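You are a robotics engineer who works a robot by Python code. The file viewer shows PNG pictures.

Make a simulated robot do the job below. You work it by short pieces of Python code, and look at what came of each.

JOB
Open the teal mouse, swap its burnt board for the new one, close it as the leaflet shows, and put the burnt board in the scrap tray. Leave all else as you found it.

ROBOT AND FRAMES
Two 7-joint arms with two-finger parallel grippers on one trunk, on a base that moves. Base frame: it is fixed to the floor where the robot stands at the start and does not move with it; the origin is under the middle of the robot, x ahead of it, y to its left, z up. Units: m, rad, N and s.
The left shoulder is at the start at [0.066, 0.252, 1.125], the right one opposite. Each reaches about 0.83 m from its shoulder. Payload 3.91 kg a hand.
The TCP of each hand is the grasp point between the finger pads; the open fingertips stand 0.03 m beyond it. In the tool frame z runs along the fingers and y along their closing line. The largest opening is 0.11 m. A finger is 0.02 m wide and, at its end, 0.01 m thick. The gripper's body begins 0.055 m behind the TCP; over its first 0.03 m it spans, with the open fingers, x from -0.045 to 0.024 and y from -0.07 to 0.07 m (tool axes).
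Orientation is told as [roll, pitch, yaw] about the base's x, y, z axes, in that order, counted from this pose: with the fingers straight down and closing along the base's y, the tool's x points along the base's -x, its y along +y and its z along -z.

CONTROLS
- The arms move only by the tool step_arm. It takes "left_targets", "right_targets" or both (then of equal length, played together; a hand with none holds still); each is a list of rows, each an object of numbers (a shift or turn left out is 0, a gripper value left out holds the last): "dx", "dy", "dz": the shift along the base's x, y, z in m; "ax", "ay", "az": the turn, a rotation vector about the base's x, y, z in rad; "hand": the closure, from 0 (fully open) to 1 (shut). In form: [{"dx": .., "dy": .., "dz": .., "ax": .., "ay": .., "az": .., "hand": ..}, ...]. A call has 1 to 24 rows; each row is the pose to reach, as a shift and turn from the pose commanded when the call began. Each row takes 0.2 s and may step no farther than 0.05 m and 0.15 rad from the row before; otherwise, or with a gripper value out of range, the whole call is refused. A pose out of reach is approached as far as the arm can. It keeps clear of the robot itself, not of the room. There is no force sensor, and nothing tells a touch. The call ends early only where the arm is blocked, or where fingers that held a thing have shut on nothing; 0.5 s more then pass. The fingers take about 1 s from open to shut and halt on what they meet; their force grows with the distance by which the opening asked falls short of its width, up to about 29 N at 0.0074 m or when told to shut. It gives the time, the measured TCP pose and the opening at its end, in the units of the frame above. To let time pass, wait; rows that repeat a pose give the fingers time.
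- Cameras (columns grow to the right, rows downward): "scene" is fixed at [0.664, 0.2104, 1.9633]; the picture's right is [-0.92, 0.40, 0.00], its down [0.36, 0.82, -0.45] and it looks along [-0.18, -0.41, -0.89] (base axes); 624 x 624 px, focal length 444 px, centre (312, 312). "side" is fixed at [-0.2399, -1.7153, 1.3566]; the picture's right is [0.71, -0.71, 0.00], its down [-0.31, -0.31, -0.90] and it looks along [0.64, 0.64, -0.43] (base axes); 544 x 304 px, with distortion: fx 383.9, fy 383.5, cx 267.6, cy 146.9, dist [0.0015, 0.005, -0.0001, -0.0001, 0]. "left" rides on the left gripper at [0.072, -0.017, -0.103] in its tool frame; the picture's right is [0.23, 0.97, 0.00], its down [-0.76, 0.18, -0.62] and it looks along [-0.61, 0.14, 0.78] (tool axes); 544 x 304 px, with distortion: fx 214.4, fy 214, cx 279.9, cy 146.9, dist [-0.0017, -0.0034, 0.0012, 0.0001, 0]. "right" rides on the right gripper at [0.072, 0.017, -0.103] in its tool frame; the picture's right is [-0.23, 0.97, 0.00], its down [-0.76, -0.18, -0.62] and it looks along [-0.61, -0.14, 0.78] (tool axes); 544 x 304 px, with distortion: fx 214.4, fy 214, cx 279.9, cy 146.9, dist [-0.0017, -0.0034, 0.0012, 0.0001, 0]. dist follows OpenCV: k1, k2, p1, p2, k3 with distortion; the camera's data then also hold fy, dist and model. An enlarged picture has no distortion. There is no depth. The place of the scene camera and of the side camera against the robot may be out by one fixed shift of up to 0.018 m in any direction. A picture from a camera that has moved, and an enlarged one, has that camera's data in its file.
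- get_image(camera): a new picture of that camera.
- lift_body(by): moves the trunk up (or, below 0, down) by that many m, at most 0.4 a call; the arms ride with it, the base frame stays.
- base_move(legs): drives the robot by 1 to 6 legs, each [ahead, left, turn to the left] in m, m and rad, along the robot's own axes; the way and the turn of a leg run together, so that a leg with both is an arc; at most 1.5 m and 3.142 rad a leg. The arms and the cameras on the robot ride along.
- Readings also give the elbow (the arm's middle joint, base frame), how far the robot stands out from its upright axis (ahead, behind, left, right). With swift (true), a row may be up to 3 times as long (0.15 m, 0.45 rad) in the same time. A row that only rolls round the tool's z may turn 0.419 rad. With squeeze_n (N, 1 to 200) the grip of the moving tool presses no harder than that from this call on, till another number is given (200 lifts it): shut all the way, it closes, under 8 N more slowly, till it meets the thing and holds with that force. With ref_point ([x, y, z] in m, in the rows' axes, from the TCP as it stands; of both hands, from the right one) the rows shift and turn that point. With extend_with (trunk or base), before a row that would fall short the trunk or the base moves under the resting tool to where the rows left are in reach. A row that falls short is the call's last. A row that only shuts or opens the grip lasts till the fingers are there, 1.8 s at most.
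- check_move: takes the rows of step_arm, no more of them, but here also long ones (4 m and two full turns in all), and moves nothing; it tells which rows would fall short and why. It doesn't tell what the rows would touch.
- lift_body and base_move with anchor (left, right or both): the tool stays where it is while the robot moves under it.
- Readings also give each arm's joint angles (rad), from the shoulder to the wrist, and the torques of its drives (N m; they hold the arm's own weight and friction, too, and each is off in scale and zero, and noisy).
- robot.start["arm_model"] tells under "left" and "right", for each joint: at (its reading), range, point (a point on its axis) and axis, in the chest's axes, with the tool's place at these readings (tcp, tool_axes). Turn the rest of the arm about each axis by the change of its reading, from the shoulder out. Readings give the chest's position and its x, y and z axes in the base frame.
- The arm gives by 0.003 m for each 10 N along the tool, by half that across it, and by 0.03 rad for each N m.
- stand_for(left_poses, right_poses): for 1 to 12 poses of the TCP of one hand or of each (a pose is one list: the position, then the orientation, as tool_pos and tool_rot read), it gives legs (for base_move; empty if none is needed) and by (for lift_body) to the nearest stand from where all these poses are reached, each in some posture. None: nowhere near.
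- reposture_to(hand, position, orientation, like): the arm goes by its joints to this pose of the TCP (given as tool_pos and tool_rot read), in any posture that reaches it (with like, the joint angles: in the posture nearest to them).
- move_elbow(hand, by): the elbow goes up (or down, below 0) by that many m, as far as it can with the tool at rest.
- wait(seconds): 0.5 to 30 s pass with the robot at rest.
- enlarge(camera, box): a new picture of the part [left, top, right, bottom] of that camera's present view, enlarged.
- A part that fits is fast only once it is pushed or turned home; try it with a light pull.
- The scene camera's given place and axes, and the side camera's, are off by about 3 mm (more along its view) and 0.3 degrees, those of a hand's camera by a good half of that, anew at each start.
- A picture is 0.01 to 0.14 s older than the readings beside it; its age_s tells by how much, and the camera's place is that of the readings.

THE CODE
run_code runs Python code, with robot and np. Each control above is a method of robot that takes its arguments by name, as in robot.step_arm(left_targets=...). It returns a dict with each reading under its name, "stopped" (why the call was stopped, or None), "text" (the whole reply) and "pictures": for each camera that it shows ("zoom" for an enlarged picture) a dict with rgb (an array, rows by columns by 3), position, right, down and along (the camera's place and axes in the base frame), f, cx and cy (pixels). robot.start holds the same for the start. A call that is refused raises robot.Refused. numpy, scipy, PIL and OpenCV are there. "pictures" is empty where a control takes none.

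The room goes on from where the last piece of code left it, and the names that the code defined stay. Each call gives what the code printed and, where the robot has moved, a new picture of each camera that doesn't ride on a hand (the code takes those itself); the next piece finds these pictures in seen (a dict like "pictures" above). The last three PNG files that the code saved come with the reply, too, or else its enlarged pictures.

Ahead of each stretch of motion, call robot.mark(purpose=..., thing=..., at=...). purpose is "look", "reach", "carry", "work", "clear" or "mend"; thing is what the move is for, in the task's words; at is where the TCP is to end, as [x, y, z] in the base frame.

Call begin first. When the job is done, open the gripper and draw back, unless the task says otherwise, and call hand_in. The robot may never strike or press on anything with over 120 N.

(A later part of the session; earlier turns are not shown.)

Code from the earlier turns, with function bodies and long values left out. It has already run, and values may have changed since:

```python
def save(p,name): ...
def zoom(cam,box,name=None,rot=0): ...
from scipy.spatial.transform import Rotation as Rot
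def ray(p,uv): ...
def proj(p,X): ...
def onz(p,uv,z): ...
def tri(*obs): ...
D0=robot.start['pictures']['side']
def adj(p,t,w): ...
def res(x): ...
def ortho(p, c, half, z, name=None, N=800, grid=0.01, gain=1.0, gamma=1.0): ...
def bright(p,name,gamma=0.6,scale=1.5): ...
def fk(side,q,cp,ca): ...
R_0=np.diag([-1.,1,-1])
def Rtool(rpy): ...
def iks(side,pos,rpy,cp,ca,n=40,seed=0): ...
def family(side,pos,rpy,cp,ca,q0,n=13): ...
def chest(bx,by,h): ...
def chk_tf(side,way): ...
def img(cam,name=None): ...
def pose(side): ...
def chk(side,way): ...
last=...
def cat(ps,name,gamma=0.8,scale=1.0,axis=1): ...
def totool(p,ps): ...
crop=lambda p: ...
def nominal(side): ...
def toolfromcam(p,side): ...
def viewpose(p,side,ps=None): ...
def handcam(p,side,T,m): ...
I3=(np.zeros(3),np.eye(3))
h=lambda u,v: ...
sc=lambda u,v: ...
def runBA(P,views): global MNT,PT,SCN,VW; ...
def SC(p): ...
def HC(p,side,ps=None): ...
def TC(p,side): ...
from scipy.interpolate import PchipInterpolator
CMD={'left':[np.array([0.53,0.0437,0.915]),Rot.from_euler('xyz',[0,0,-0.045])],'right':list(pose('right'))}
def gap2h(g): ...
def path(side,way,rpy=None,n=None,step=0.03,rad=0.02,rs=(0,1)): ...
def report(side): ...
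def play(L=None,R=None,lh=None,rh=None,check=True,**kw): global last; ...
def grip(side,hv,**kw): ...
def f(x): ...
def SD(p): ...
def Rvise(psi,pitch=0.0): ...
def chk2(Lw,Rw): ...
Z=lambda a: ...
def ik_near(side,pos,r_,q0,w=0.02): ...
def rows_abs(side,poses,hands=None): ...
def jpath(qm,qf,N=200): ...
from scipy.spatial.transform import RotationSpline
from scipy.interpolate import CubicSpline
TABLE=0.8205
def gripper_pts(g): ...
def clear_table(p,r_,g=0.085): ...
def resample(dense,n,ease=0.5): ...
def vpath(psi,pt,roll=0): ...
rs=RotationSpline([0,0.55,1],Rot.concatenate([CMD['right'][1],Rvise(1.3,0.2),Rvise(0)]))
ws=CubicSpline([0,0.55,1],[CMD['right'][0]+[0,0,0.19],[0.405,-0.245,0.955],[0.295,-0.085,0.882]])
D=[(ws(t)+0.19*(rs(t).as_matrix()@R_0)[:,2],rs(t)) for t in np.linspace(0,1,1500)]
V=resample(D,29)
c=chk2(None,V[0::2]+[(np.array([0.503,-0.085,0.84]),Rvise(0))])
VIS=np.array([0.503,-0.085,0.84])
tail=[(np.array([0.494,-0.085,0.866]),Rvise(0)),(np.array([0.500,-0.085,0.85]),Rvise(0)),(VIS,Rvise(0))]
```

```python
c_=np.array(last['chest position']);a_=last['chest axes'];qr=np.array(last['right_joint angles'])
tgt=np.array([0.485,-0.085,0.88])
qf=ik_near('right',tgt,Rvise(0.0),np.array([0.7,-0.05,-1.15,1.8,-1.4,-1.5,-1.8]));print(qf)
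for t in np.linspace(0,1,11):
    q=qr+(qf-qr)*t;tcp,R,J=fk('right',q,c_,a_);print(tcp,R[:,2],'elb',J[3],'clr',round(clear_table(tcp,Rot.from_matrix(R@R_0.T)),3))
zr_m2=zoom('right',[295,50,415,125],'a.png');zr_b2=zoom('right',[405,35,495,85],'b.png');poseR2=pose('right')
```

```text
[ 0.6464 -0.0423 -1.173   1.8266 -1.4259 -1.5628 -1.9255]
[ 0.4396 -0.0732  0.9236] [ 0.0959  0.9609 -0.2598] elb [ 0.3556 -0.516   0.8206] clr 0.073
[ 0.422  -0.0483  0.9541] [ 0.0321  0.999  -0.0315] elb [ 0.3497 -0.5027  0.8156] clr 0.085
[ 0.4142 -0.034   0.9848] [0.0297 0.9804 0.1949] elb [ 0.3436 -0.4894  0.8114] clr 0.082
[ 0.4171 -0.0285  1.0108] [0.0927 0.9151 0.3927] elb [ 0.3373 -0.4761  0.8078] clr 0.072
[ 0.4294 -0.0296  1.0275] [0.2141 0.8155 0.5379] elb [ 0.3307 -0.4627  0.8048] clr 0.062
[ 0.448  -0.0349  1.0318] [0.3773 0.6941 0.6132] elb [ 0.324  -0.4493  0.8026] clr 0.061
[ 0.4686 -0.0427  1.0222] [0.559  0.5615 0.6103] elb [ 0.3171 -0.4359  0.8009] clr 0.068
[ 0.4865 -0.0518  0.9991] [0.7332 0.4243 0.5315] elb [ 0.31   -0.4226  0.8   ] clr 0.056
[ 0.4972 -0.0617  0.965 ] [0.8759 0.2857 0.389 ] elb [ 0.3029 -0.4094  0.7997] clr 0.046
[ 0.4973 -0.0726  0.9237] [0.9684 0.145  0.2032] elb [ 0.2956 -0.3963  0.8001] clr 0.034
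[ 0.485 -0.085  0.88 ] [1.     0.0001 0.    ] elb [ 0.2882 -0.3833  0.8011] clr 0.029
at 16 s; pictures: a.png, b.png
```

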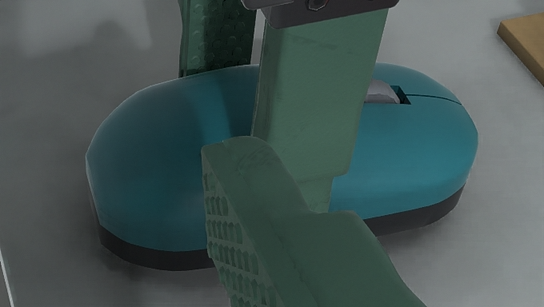

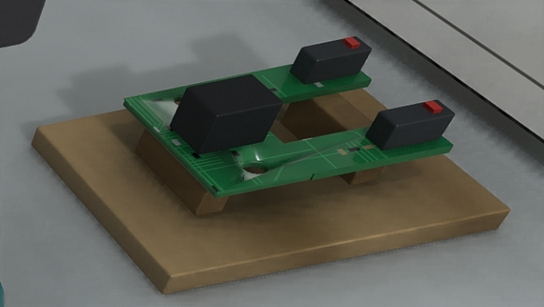

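```python
w0=CMD['right'][0]-0.19*(CMD['right'][1].as_matrix()@R_0)[:,2]
cands={}
for psi,el in((1.35,0.15),(1.45,0.2),(1.5,0.3),(1.3,0.3),(1.6,0.25)):
    rs=RotationSpline([0,0.3,1],Rot.concatenate([CMD['right'][1],Rvise(psi,-el),Rvise(0)]))
    ws=PchipInterpolator([0,0.3,0.75,1],[w0,[0.375,-0.245,0.875],[0.315,-0.16,0.855],[0.298,-0.085,0.86]])
    D=[(ws(t)+0.19*(rs(t).as_matrix()@R_0)[:,2],rs(t)) for t in np.linspace(0,1,800)]
    V2=resample(D,21)+tail[1:];cands[(psi,el)]=V2
    print(psi,el,round(min(clear_table(*d) for d in D[::10]),3),[v[0].round(3).tolist() for v in V2[::4]],chk2(None,V2))
```

```text
rows needed 12.1817035730236 max step 0.6247027473345454
1.35 0.15 0.0 [[0.438, -0.068, 0.917], [0.416, -0.061, 0.901], [0.439, -0.056, 0.901], [0.469, -0.058, 0.881], [0.488, -0.075, 0.865], [0.488, -0.085, 0.86]] right hand would fall short: row 10, 11, 12, 13, 14, 15, 16, 17, 18, 19, 20, 21, 22, 23 (row 10: the arm would meet the robot's body; short by 0.005 m and 0.052 rad; another posture of the arm reaches the last pose; with extend_with the robot looks for a place from which the rows are in reach)
rows needed 13.152194339541232 max step 0.6744715045918594
1.45 0.2 0.0 [[0.436, -0.068, 0.918], [0.399, -0.06, 0.91], [0.424, -0.048, 0.91], [0.462, -0.05, 0.886], [0.486, -0.071, 0.867], [0.488, -0.085, 0.86]] right hand would fall short: row 11, 12, 13, 14, 15, 16, 17, 18, 19, 20, 21, 22, 23 (row 11: the arm would meet the robot's body; short by 0.012 m and 0.105 rad; another posture of the arm reaches the last pose; with extend_with the robot looks for a place from which the rows are in reach)
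rows needed 14.34660037172998 max step 0.7357230959861543
1.5 0.3 0.0 [[0.435, -0.067, 0.92], [0.394, -0.062, 0.924], [0.411, -0.052, 0.93], [0.456, -0.048, 0.9], [0.485, -0.068, 0.872], [0.488, -0.085, 0.86]] every row is in reach
rows needed 13.195599505603235 max step 0.6766974105437571
1.3 0.3 0.0 [[0.439, -0.068, 0.921], [0.425, -0.065, 0.922], [0.436, -0.072, 0.934], [0.467, -0.066, 0.905], [0.488, -0.078, 0.874], [0.488, -0.085, 0.86]] right hand would fall short: row 12 (row 12: the arm would meet the robot's body; short by 0.005 m and 0.052 rad; another posture of the arm reaches the last pose; with extend_with the robot looks for a place from which the rows are in reach)
rows needed 14.679714491886205 max step 0.7528058713787811
1.6 0.25 0.0 [[0.433, -0.067, 0.919], [0.374, -0.061, 0.918], [0.401, -0.04, 0.918], [0.451, -0.039, 0.892], [0.484, -0.064, 0.869], [0.488, -0.085, 0.86]] every row is in reach
at 16 s; pictures: scene, side
```

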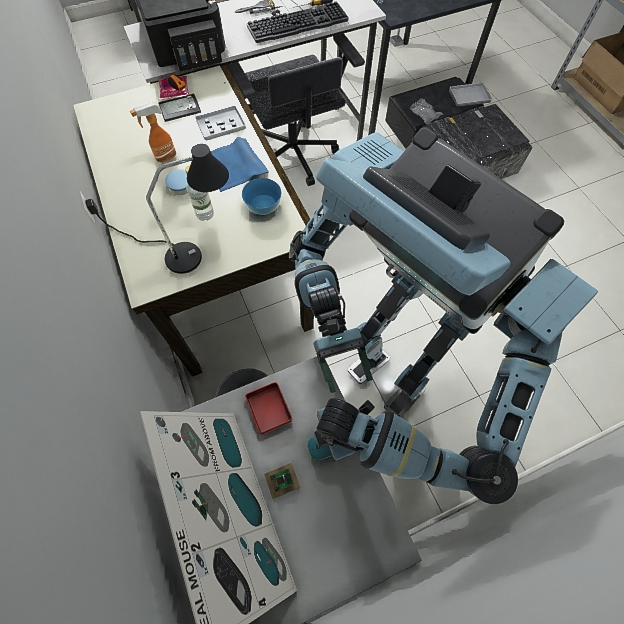

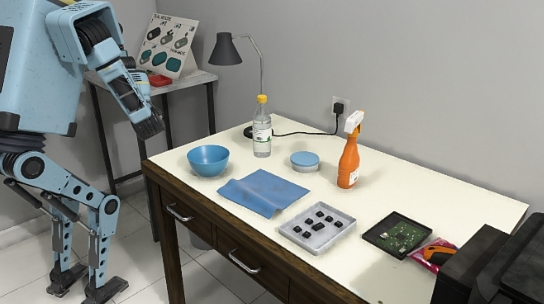

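```python
cands={}
for psi,el,zz in((1.5,0.36,0.885),(1.5,0.42,0.895),(1.42,0.42,0.89),(1.58,0.36,0.89)):
    rs=RotationSpline([0,0.32,1],Rot.concatenate([CMD['right'][1],Rvise(psi,-el),Rvise(0)]))
    ws=PchipInterpolator([0,0.32,0.75,1],[w0,[0.365,-0.255,zz],[0.305,-0.18,0.878],[0.295,-0.085,0.874]])
    D=[(ws(t)+0.19*(rs(t).as_matrix()@R_0)[:,2],rs(t)) for t in np.linspace(0,1,800)]
    V2=resample(D,22)+[(np.array([0.491,-0.085,0.86]),Rvise(0)),(np.array([0.495,-0.085,0.85]),Rvise(0))];cands[(psi,el)]=V2
    print(psi,el,round(min(clear_table(*d) for d in D[::10]),3),[v[0].round(3).tolist() for v in V2[::4]],chk2(None,V2))
```

```text
rows needed 14.800405049405903 max step 0.7219709780198009
1.5 0.36 0.016 [[0.435, -0.068, 0.922], [0.39, -0.069, 0.936], [0.392, -0.075, 0.961], [0.435, -0.067, 0.935], [0.472, -0.08, 0.902], [0.485, -0.086, 0.877]] every row is in reach
rows needed 15.340541236237666 max step 0.7483190846945207
1.5 0.42 0.016 [[0.435, -0.068, 0.925], [0.392, -0.069, 0.952], [0.388, -0.082, 0.977], [0.433, -0.07, 0.945], [0.471, -0.081, 0.906], [0.485, -0.086, 0.877]] every row is in reach
rows needed 14.836851192940426 max step 0.7237488386800219
1.42 0.42 0.017 [[0.436, -0.068, 0.924], [0.403, -0.069, 0.947], [0.399, -0.088, 0.976], [0.438, -0.077, 0.947], [0.473, -0.085, 0.908], [0.485, -0.086, 0.877]] right hand would fall short: row 13 (row 13: the arm would meet the robot's body; short by 0.003 m and 0.035 rad; another posture of the arm reaches the last pose; with extend_with the robot looks for a place from which the rows are in reach)
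rows needed 15.380338089456817 max step 0.7502603946076505
1.58 0.36 0.015 [[0.433, -0.068, 0.923], [0.378, -0.069, 0.942], [0.38, -0.07, 0.962], [0.43, -0.06, 0.934], [0.471, -0.075, 0.901], [0.485, -0.085, 0.876]] right hand would fall short: row 22 (row 22: the arm would meet the robot's body; short by 0.003 m and 0.052 rad; another posture of the arm reaches the last pose; with extend_with the robot looks for a place from which the rows are in reach)
at 16 s; pictures: scene, side
```

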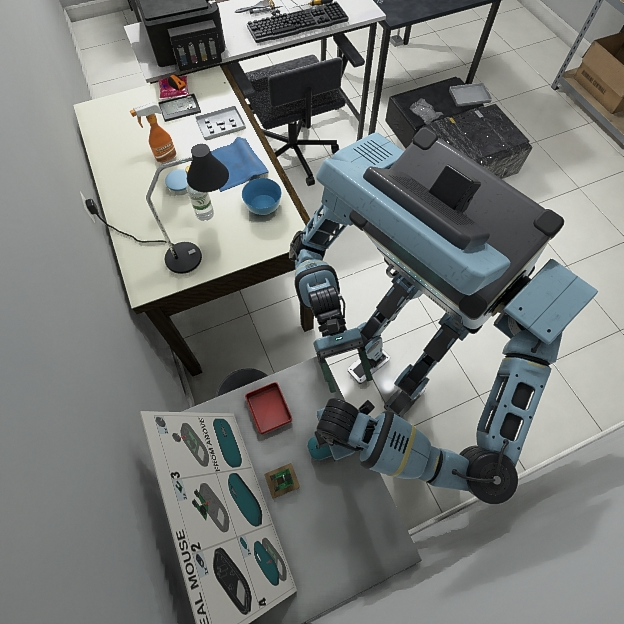

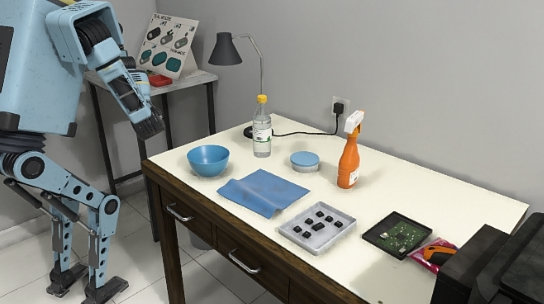

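```python
rs=RotationSpline([0,0.32,1],Rot.concatenate([CMD['right'][1],Rvise(1.5,-0.38),Rvise(0)]))
ws=PchipInterpolator([0,0.32,0.75,1],[w0,[0.365,-0.255,0.888],[0.308,-0.18,0.881],[0.301,-0.085,0.877]])
D=[(ws(t)+0.19*(rs(t).as_matrix()@R_0)[:,2],rs(t)) for t in np.linspace(0,1,800)]
V2=resample(D,21)+[(np.array([0.495,-0.085,0.863]),Rvise(0)),(np.array([0.499,-0.085,0.848]),Rvise(0)),(np.array([0.501,-0.085,0.84]),Rvise(0))]
print([round(float(clear_table(*d)),3) for d in V2])
robot.mark(purpose='reach',thing='base of the teal mouse',at=[0.501,-0.085,0.84])
play(R=V2)
print(last['right_joint angles'],last['time']);report('left')
R3=img('right','a.png');zoom('scene',[270,280,430,480],'b.png');zoom('side',[60,30,230,190],'c.png')
```

```text
rows needed 14.978596020242513 max step 0.768133129243207
[0.069, 0.065, 0.063, 0.056, 0.048, 0.047, 0.052, 0.054, 0.053, 0.053, 0.05, 0.047, 0.041, 0.036, 0.031, 0.026, 0.021, 0.016, 0.016, 0.019, 0.023, 0.017, 0.013, 0.008]
Traceback (most recent call last):
  File "code36", line 8, in <module>
    play(R=V2)
    ~~~~^^^^^^
  File "code22", line 39, in play
    if 'every row is in reach' not in c:raise RuntimeError(c)
                                        ^^^^^^^^^^^^^^^^^^^^^
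RuntimeError: right hand would fall short: row 14 (row 14: the arm would meet the robot's body; short by 0.006 m and 0.052 rad; another posture of the arm reaches the last pose; with extend_with the robot looks for a place from which the rows are in reach)
at 16 s; pictures: scene, side
```

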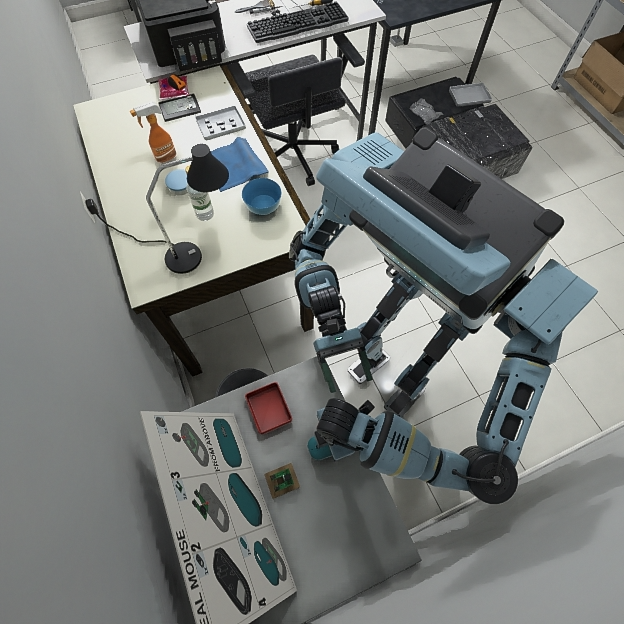

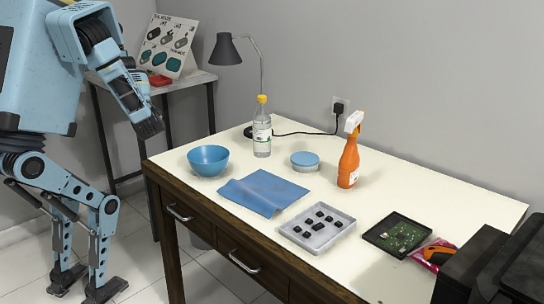

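```python
lp,lr=pose('left');LR=lr.as_matrix()@R_0
G=gripper_pts(0.06)*[1,-1,1]
camL=np.array([[x,y,z] for x in(0.05,0.1) for y in(-0.045,0.005) for z in(-0.09,-0.14)])
_,_,JL=fk('left',last['left_joint angles'],c_,a_)
LP=lp+np.r_[G,camL]@LR.T
fing=np.array([[0,y,z] for y in(-0.06,-0.043,0.043,0.06) for z in(-0.03,0,0.03)])
for tgt,psi in (([0.485,-0.085,0.88],0),([0.48,-0.13,0.89],0.3),([0.475,-0.15,0.89],0.3),([0.46,-0.13,0.89],0.55)):
    qf=ik_near('right',np.array(tgt),Rvise(psi),np.array([0.6,0.2,-1.15,2.1,-1.4,-1.4,-1.8]));print(tgt,psi,qf)
    o=[]
    for t in np.linspace(0,1,21):
        q=qr+(qf-qr)*t;tcp,R,J=fk('right',q,c_,a_);X=tcp+np.r_[gripper_pts(0.085),fing]@R.T
        o.append((np.linalg.norm(X[:,None]-LP[None],axis=2).min(),clear_table(tcp,Rot.from_matrix(R@R_0.T)),-tcp[2]))
    print(np.min(o,0),J[3])
```

```text
[0.485, -0.085, 0.88] 0 [ 0.6193 -0.054  -1.1492  1.8267 -1.4481 -1.5313 -1.9298]
[ 0.007   0.0236 -1.0298] [ 0.2792 -0.3827  0.8001]
[0.48, -0.13, 0.89] 0.3 [ 0.6027  0.2556 -1.1903  2.1618 -1.2545 -1.3417 -1.9698]
[ 0.023   0.0288 -1.0375] [ 0.3074 -0.4815  0.8008]
[0.475, -0.15, 0.89] 0.3 [ 0.5751  0.3124 -1.1951  2.2178 -1.2667 -1.3474 -1.9608]
[ 0.0233  0.0369 -1.0371] [ 0.3047 -0.5022  0.8033]
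[0.46, -0.13, 0.89] 0.55 [ 0.64    0.4156 -1.2563  2.2727 -1.1384 -1.1882 -1.9352]
[ 0.0233  0.0341 -1.0296] [ 0.3323 -0.5269  0.8155]
at 16 s; pictures: none, as the robot has not moved
```

```python
tgt=np.array([0.48,-0.13,0.89]);rv=Rvise(0.3,-0.03)
qf=ik_near('right',tgt,rv,np.array([0.62,0.26,-1.2,2.16,-1.25,-1.35,-1.95]))
robot.mark(purpose='reach',thing='base of the teal mouse',at=[0.501,-0.085,0.84])
last=robot.reposture_to(hand='right',position=tgt.tolist(),orientation=rv.as_euler('xyz').tolist(),like=qf.tolist())
CMD['right']=[tgt,rv];report('right');report('left');print(last['right_joint angles'],last['time'],(pose('right')[1]*rv.inv()).as_rotvec())
V3=path('right',[[0.494,-0.085,0.878],[0.501,-0.085,0.84]],Rvise(0),n=8,rad=0.02,rs=(0,0.6))
print([round(float(clear_table(*d)),3) for d in V3])
if not last['stopped'] and np.linalg.norm(pose('right')[0]-tgt)<0.004 and min(clear_table(*d) for d in V3)>0.006:
    play(R=V3);print(last['right_joint angles'],(pose('right')[1]*Rvise(0).inv()).as_rotvec())
R3=img('right','a.png');zoom('scene',[270,280,430,480],'b.png');zoom('side',[60,30,230,190],'c.png')
```

```text
right pos [ 0.48   -0.1301  0.8899] rot [-3.054, 1.538, 0.385] err mm [ 0.  -0.1 -0.1] gap 0.0849 elbow [0.3048, -0.4817, 0.8016] tq [4.54, -4.57, 1.64, 7.86, -0.49, 0.26, -0.05] stop None
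left pos [0.5311 0.0452 0.8715] rot [0.002, 0.0, -0.053] err mm [ 0.1 -1.   0.3] gap 0.0594 elbow [0.3018, 0.25, 1.0244] tq [15.98, -1.11, 8.54, 0.62, 0.33, -0.08, -0.21] stop None
[0.586, 0.258, -1.183, 2.15, -1.3, -1.318, -1.943] 20.2 [ 0.0035 -0.0017 -0.0025]
[0.026, 0.024, 0.02, 0.019, 0.016, 0.014, 0.012, 0.008]
right pos [ 0.5006 -0.0856  0.84  ] rot [-2.617, 1.567, 0.522] err mm [-0.4 -0.6  0. ] gap 0.0849 elbow [0.2806, -0.388, 0.7968] tq [4.59, -9.15, 0.56, 7.91, -0.5, 0.12, -0.05] stop None
[0.613, -0.03, -1.119, 1.723, -1.45, -1.487, -1.801] [ 0.0019 -0.0033 -0.0026]
at 22 s; pictures: scene, side, a.png, b.png, c.png
```

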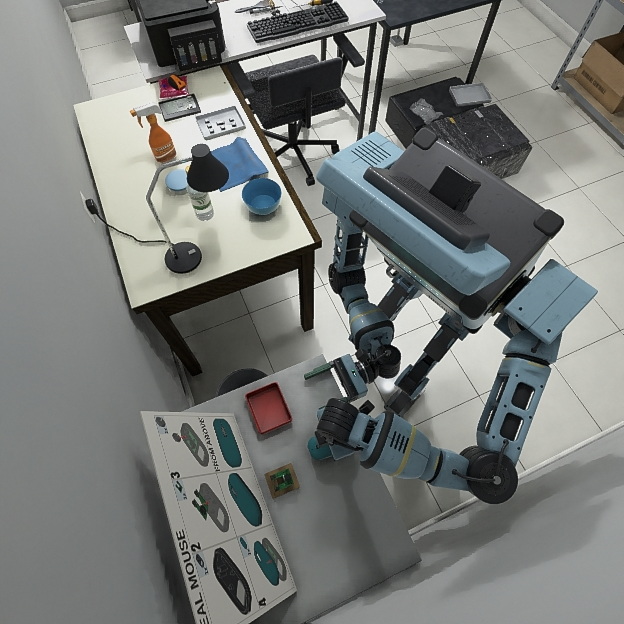

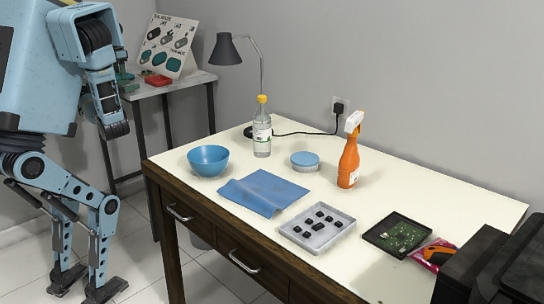

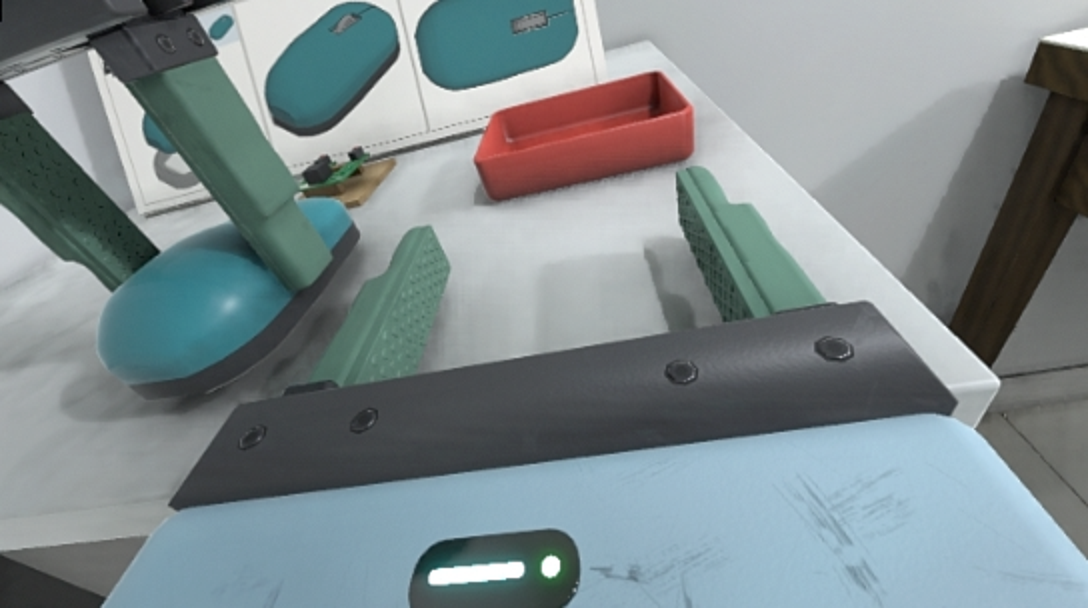

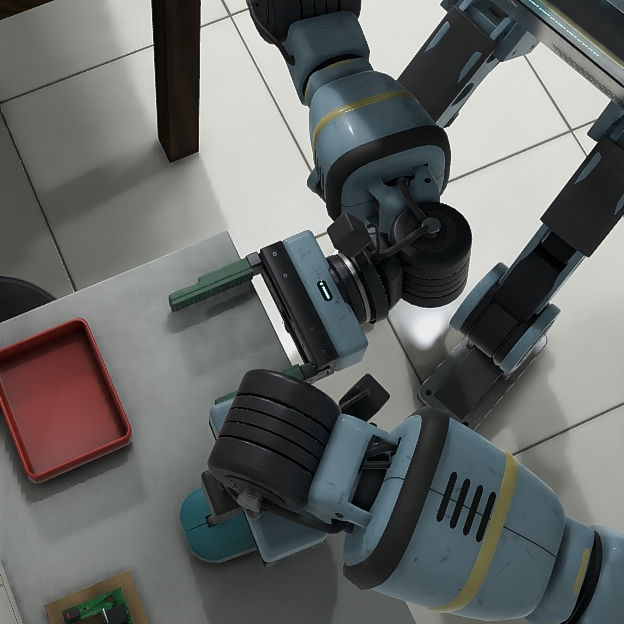

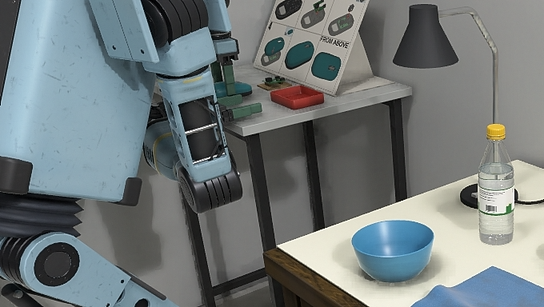

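```python
zr_m3=zoom('right',[40,90,200,210]);poseR3=pose('right');poseL7=pose('left')
robot.mark(purpose='carry',thing='teal mouse',at=[0.511,-0.085,0.886])
play(L=path('left',[[0.531,0.046,0.908],[0.511,-0.085,0.908],[0.511,-0.085,0.886]],[0,0,-0.003],n=14,rad=0.025,rs=(0.1,0.8)))
report('right')
R4=img('right','a.png')
zr_v1=zoom('right',[185,75,385,200]);bright(zr_v1,'b.png',0.7,2)
bright(zoom('side',[110,68,155,100]),'c.png',0.7,2)
```

```text
left pos [ 0.5106 -0.0854  0.8869] rot [-0.001, 0.002, -0.004] err mm [-0.4 -0.4  0.9] gap 0.0594 elbow [0.3561, 0.1771, 1.0323] tq [15.56, -2.3, 8.42, 0.5, 0.29, -0.07, -0.21] stop None
right pos [ 0.5006 -0.0857  0.84  ] rot [-2.431, 1.567, 0.712] err mm [-0.4 -0.7  0. ] gap 0.0849 elbow [0.2806, -0.388, 0.7968] tq [4.78, -8.33, 0.63, 7.74, -0.56, 0.07, 0.04] stop None
at 26 s; pictures: scene, side, a.png, b.png, c.png
```

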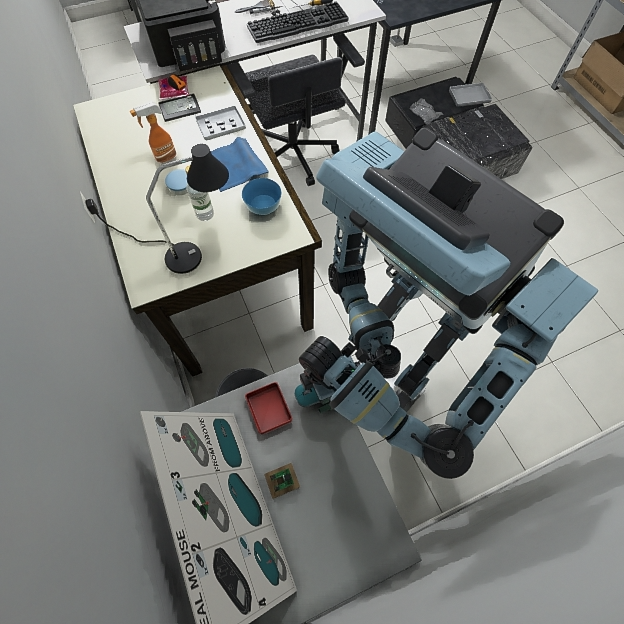

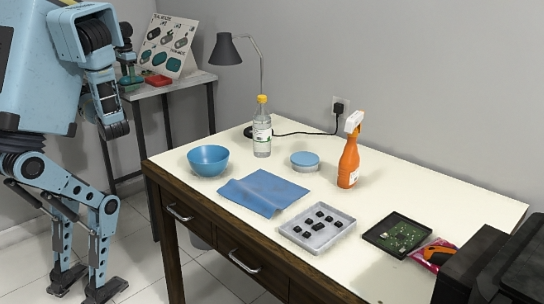

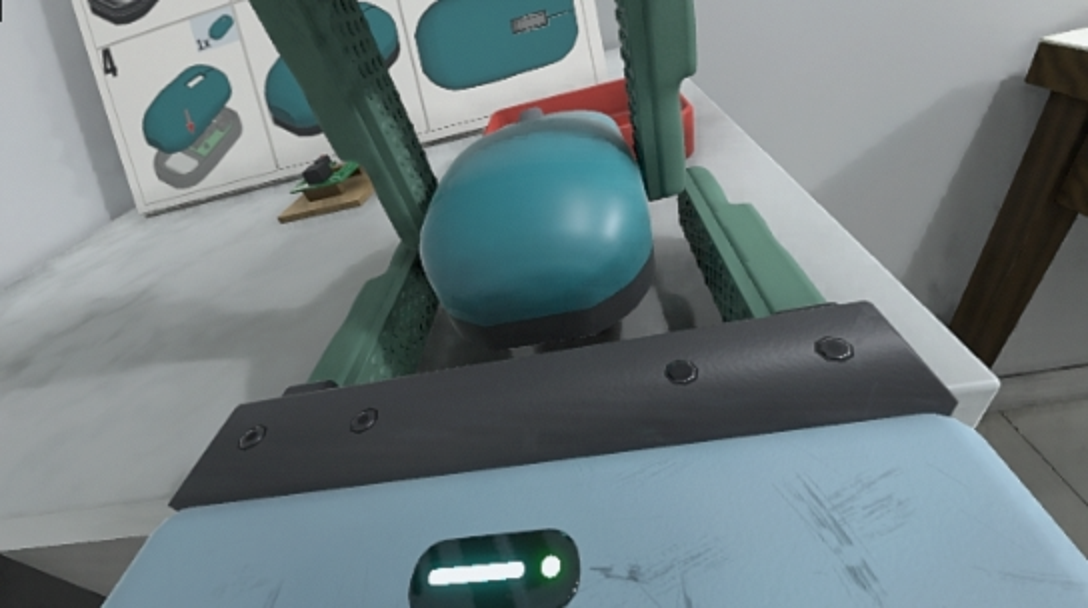

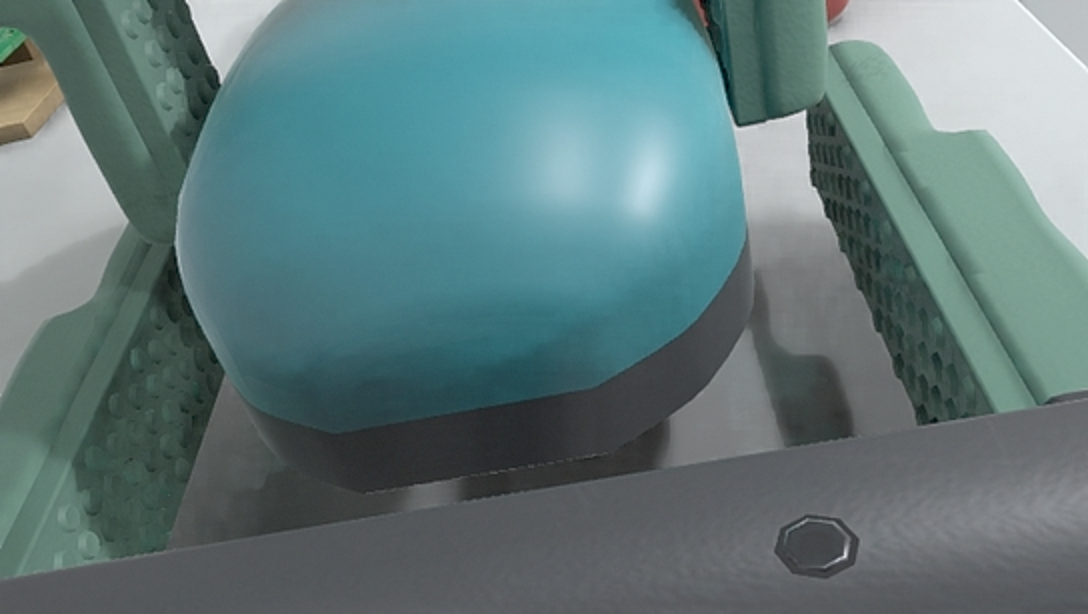

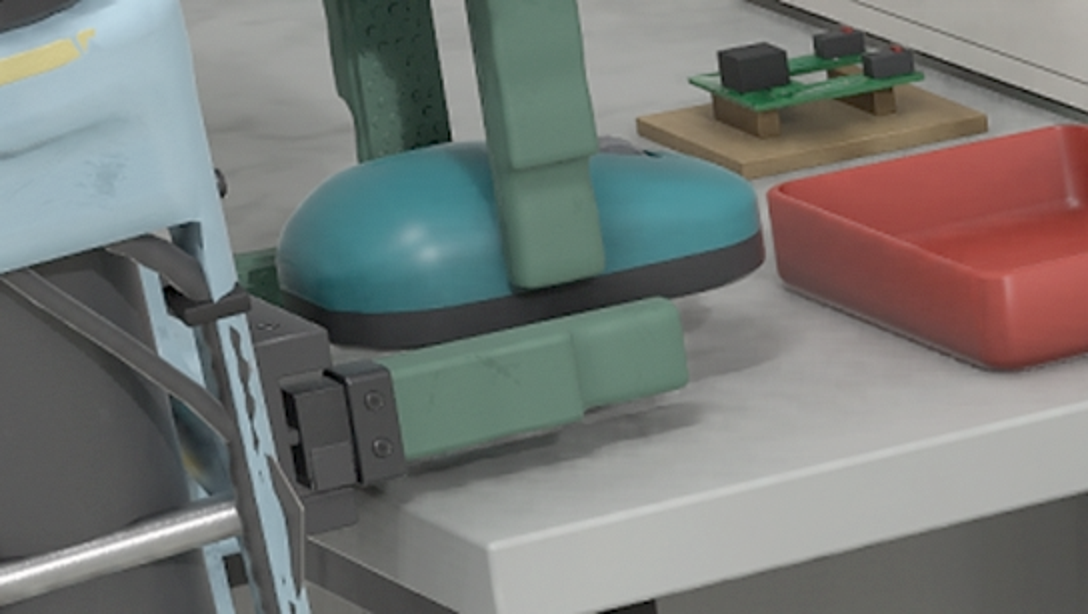

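```python
def RC(p):return handcam(p,'right',I3,MNT['right'])   # right tool frame: x up, y right, z ahead
def onx(p,uv,x):
    o,d=ray(p,uv);return o+d*(x-o[0])/d[0]
for x in(0.011,0.012,0.013,0.014):
    a,b=onx(RC(zr_v1),h(335,433),x),onx(RC(zr_v1),h(597,388),x);print(x,a,b,np.linalg.norm(a-b))
zl_r7=zoom('left',[230,25,340,90]);poseL7=pose('left');poseR4=pose('right')
lc=HC(zl_r7,'left',poseL7);rc=HC(zr_v1,'right',poseR4)
print(tri((lc,h(485,107)),(rc,h(597,388))),tri((lc,h(854,201)),(rc,h(335,433))),viewpose(zr_v1,'right',poseR4),viewpose(zl_r7,'left',poseL7))
L7=img('left','a.png');bright(zl_r7,'b.png',0.7,2)
```

```text
0.011 [ 0.011  -0.0134 -0.0314] [ 0.011   0.0116 -0.0316] 0.02496819178223672
0.012 [ 0.012  -0.0129 -0.0326] [ 0.012   0.0117 -0.0328] 0.024561991520568857
0.013 [ 0.013  -0.0123 -0.0338] [ 0.013   0.0118 -0.034 ] 0.024155791258900994
0.014 [ 0.014  -0.0118 -0.0349] [ 0.014   0.0119 -0.0352] 0.023749590997233134
(array([ 0.4645, -0.0974,  0.8545]), array([0.0001, 0.0001])) (array([ 0.4645, -0.074 ,  0.8547]), array([0., 0.])) (array([ 0.5007, -0.0852,  0.8397]), array([[-0.0021,  0.0006,  1.    ],
       [-0.0014, -1.    ,  0.0006],
       [ 1.    , -0.0014,  0.0021]])) (array([ 0.5095, -0.0859,  0.8867]), array([[-1.    ,  0.0062, -0.0025],
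       [ 0.0062,  1.    ,  0.0004],
       [ 0.0025,  0.0004, -1.    ]]))
at 26 s; pictures: a.png, b.png
```

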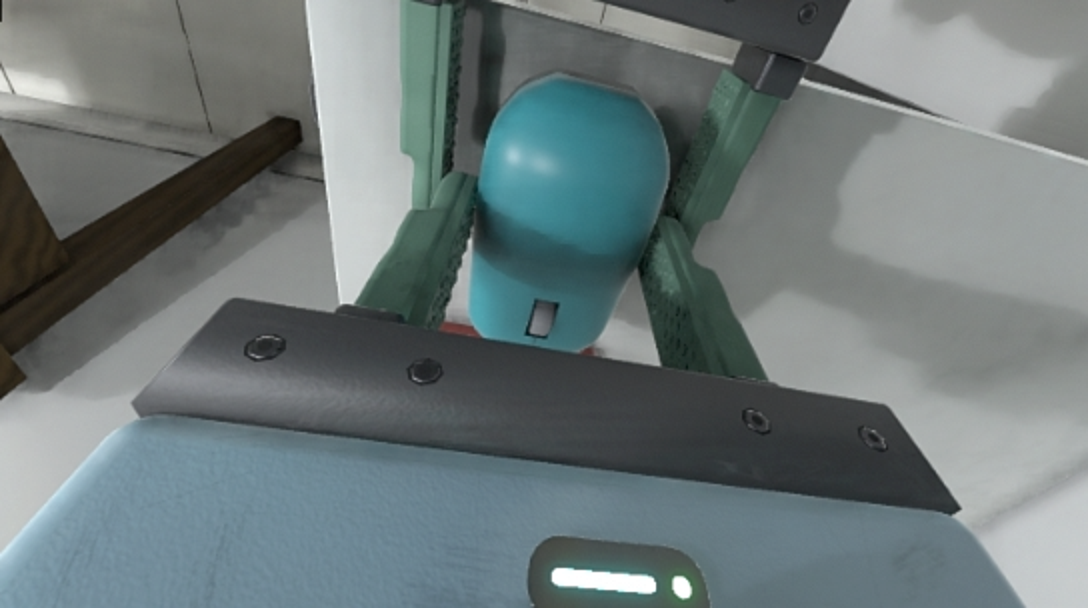

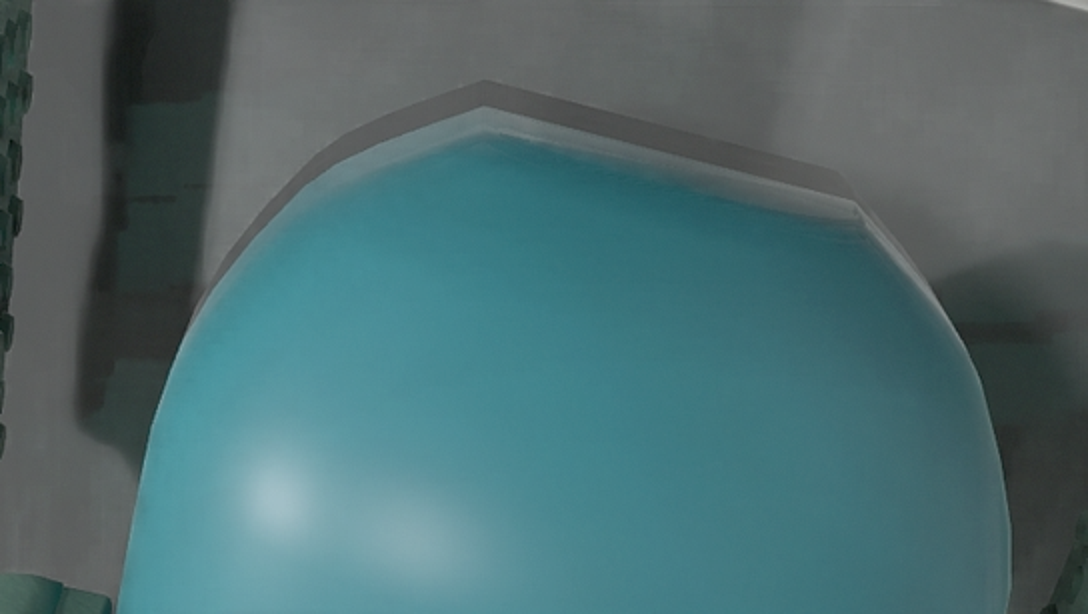

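```python
p0,r0=CMD['left']
robot.mark(purpose='carry',thing='teal mouse',at=[0.5115,-0.085,0.8838])
play(L=path('left',[[0.5115,-0.085,0.8838]],n=2))
a=zoom('side',[110,68,155,100])
robot.mark(purpose='work',thing='base of the teal mouse',at=[0.501,-0.085,0.84])
grip('right',1.0,squeeze_n=200);report('left')
BOXV=[185,75,385,200]
zr_v2=zoom('right',BOXV);bright(zr_v2,'b.png',0.7,2)
zside7=zoom('side',[110,68,155,100]);cat([a,zside7],'c.png',0.7,2,0)
zl_r8=zoom('left',[230,25,340,90]);zl_slot8=zoom('left',[225,135,315,185]);poseL8=pose('left');poseR8=pose('right');cmdTopV=[CMD['left'][0].copy(),CMD['left'][1]]
cat([zl_r8,zl_slot8],'a.png',0.7,2,0)
L8=img('left');R8=img('right');zl_all8=zoom('left',[180,0,430,190]);zr_rear8=zoom('right',[215,125,335,190])
```

```text
left pos [ 0.5122 -0.0863  0.8834] rot [0.002, 0.002, -0.008] err mm [ 0.7 -1.3 -0.4] gap 0.0594 elbow [0.3578, 0.1787, 1.0308] tq [15.48, -2.01, 8.57, 0.49, 0.29, 0.01, -0.24] stop None
right pos [ 0.5007 -0.0854  0.8399] rot [-2.366, 1.568, 0.774] err mm [-0.3 -0.4 -0.1] gap 0.059 elbow [0.2806, -0.388, 0.7968] tq [5.02, -8.52, 0.84, 8.06, -0.73, 0.1, -0.03] stop None
left pos [ 0.512  -0.0866  0.8835] rot [0.001, 0.002, -0.008] err mm [ 0.5 -1.6 -0.3] gap 0.0594 elbow [0.3578, 0.1787, 1.0308] tq [15.81, -2.81, 8.38, 0.28, 0.34, -0.15, -0.19] stop None
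at 27 s; pictures: scene, side, b.png, c.png, a.png
```

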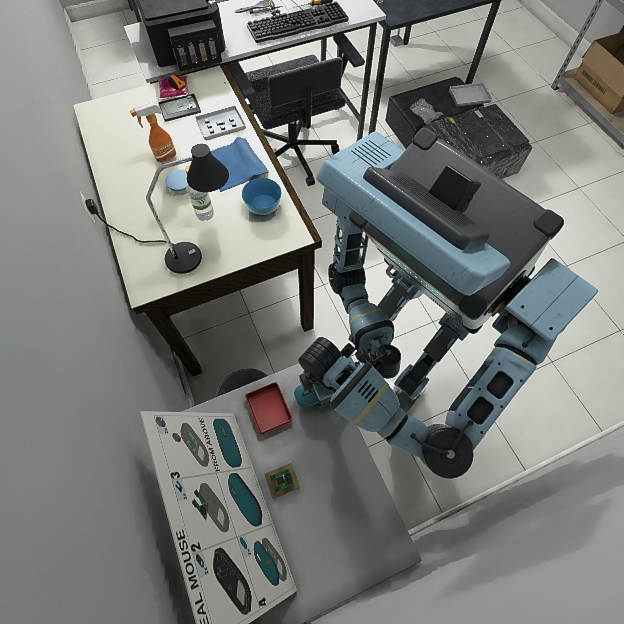

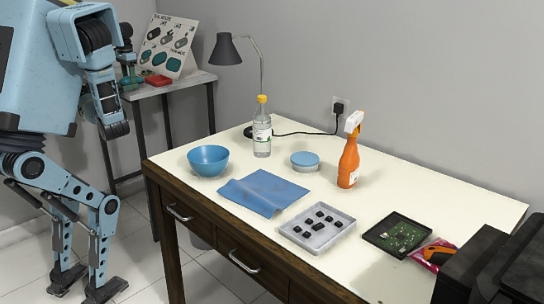

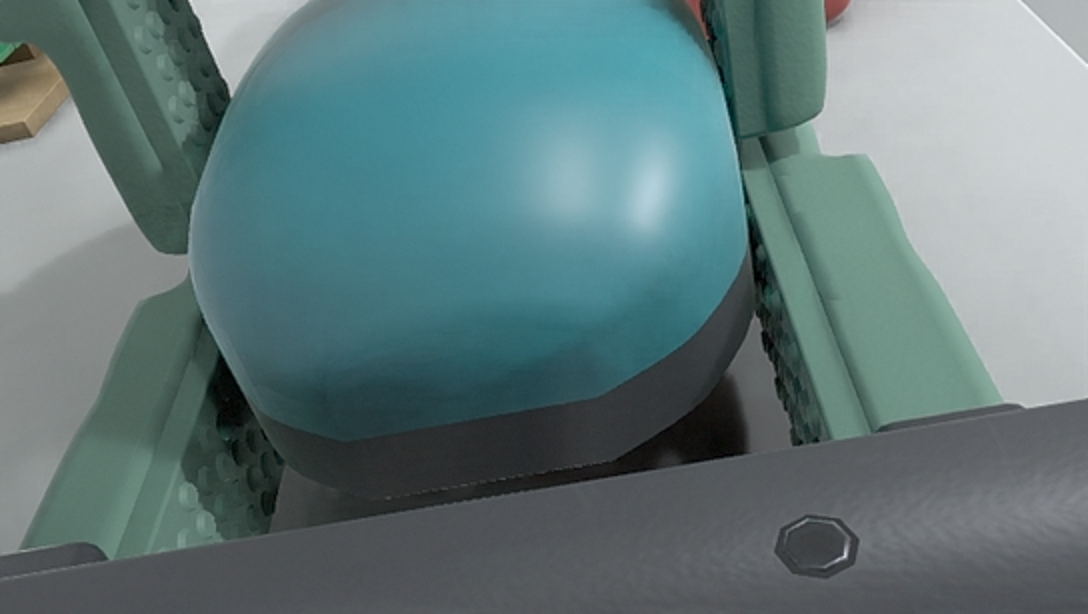

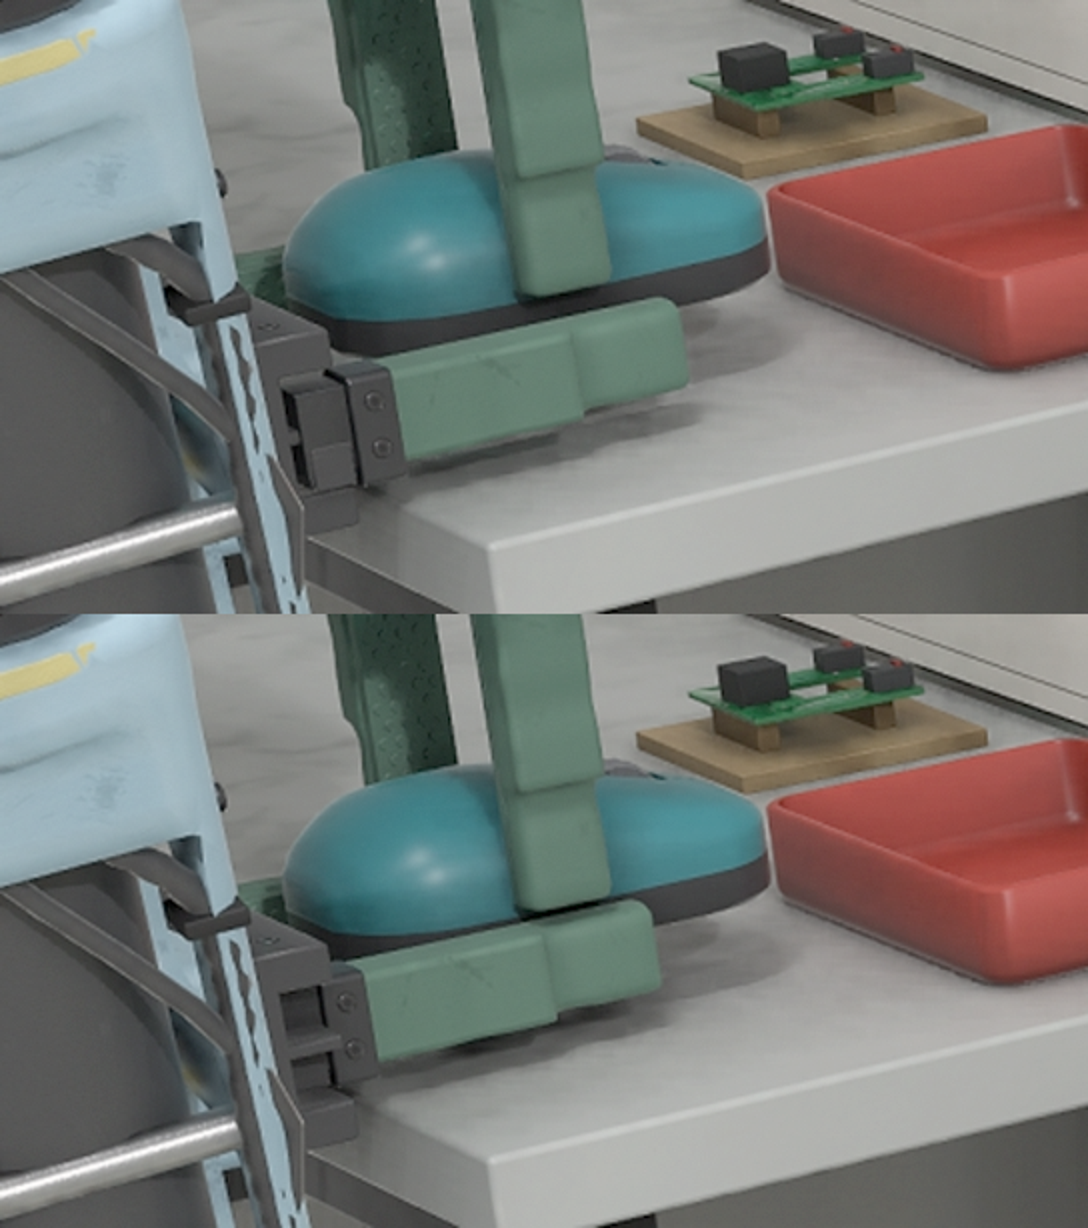

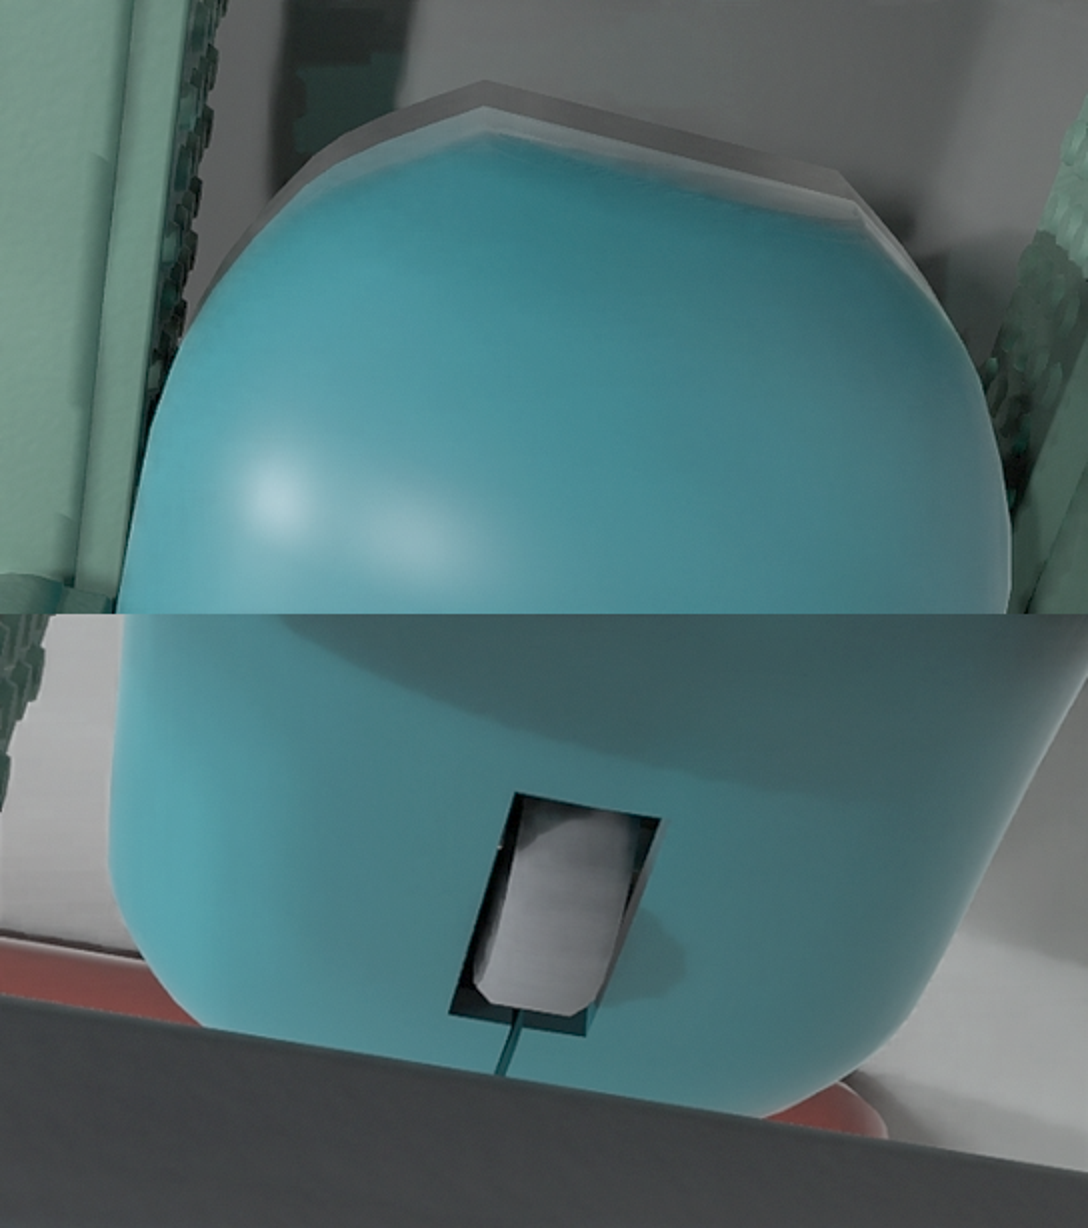

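```python
p0,r0=CMD['left']
robot.mark(purpose='work',thing='top shell of the teal mouse',at=list(map(float,p0+[0,0,0.009])))
play(L=path('left',[p0+[0,0,0.009]],n=6),squeeze_n=22);report('right')
zr_v3=zoom('right',BOXV);bright(zr_v3,'b.png',0.7,2)
zside8=zoom('side',[110,68,155,100]);bright(zside8,'c.png',0.7,2)
zl_r9=zoom('left',[230,25,340,90]);zl_slot9=zoom('left',[225,135,315,185]);poseL9=pose('left');zr_rear9=zoom('right',[215,125,335,190])
cat([zl_r9,zl_slot9],'a.png',0.7,2,0)
```

```text
left pos [ 0.513  -0.0866  0.8925] rot [0.001, 0.002, -0.008] err mm [ 1.5 -1.6 -0.3] gap 0.0593 elbow [0.3574, 0.1765, 1.0371] tq [15.91, -2.75, 8.48, 0.55, 0.35, -0.13, -0.19] stop None
right pos [ 0.5006 -0.0855  0.8398] rot [-2.536, 1.566, 0.605] err mm [-0.4 -0.5 -0.2] gap 0.059 elbow [0.2806, -0.388, 0.7968] tq [5.27, -8.77, 0.77, 7.75, -0.68, 0.09, 0.0] stop None
at 29 s; pictures: scene, side, b.png, c.png, a.png
```

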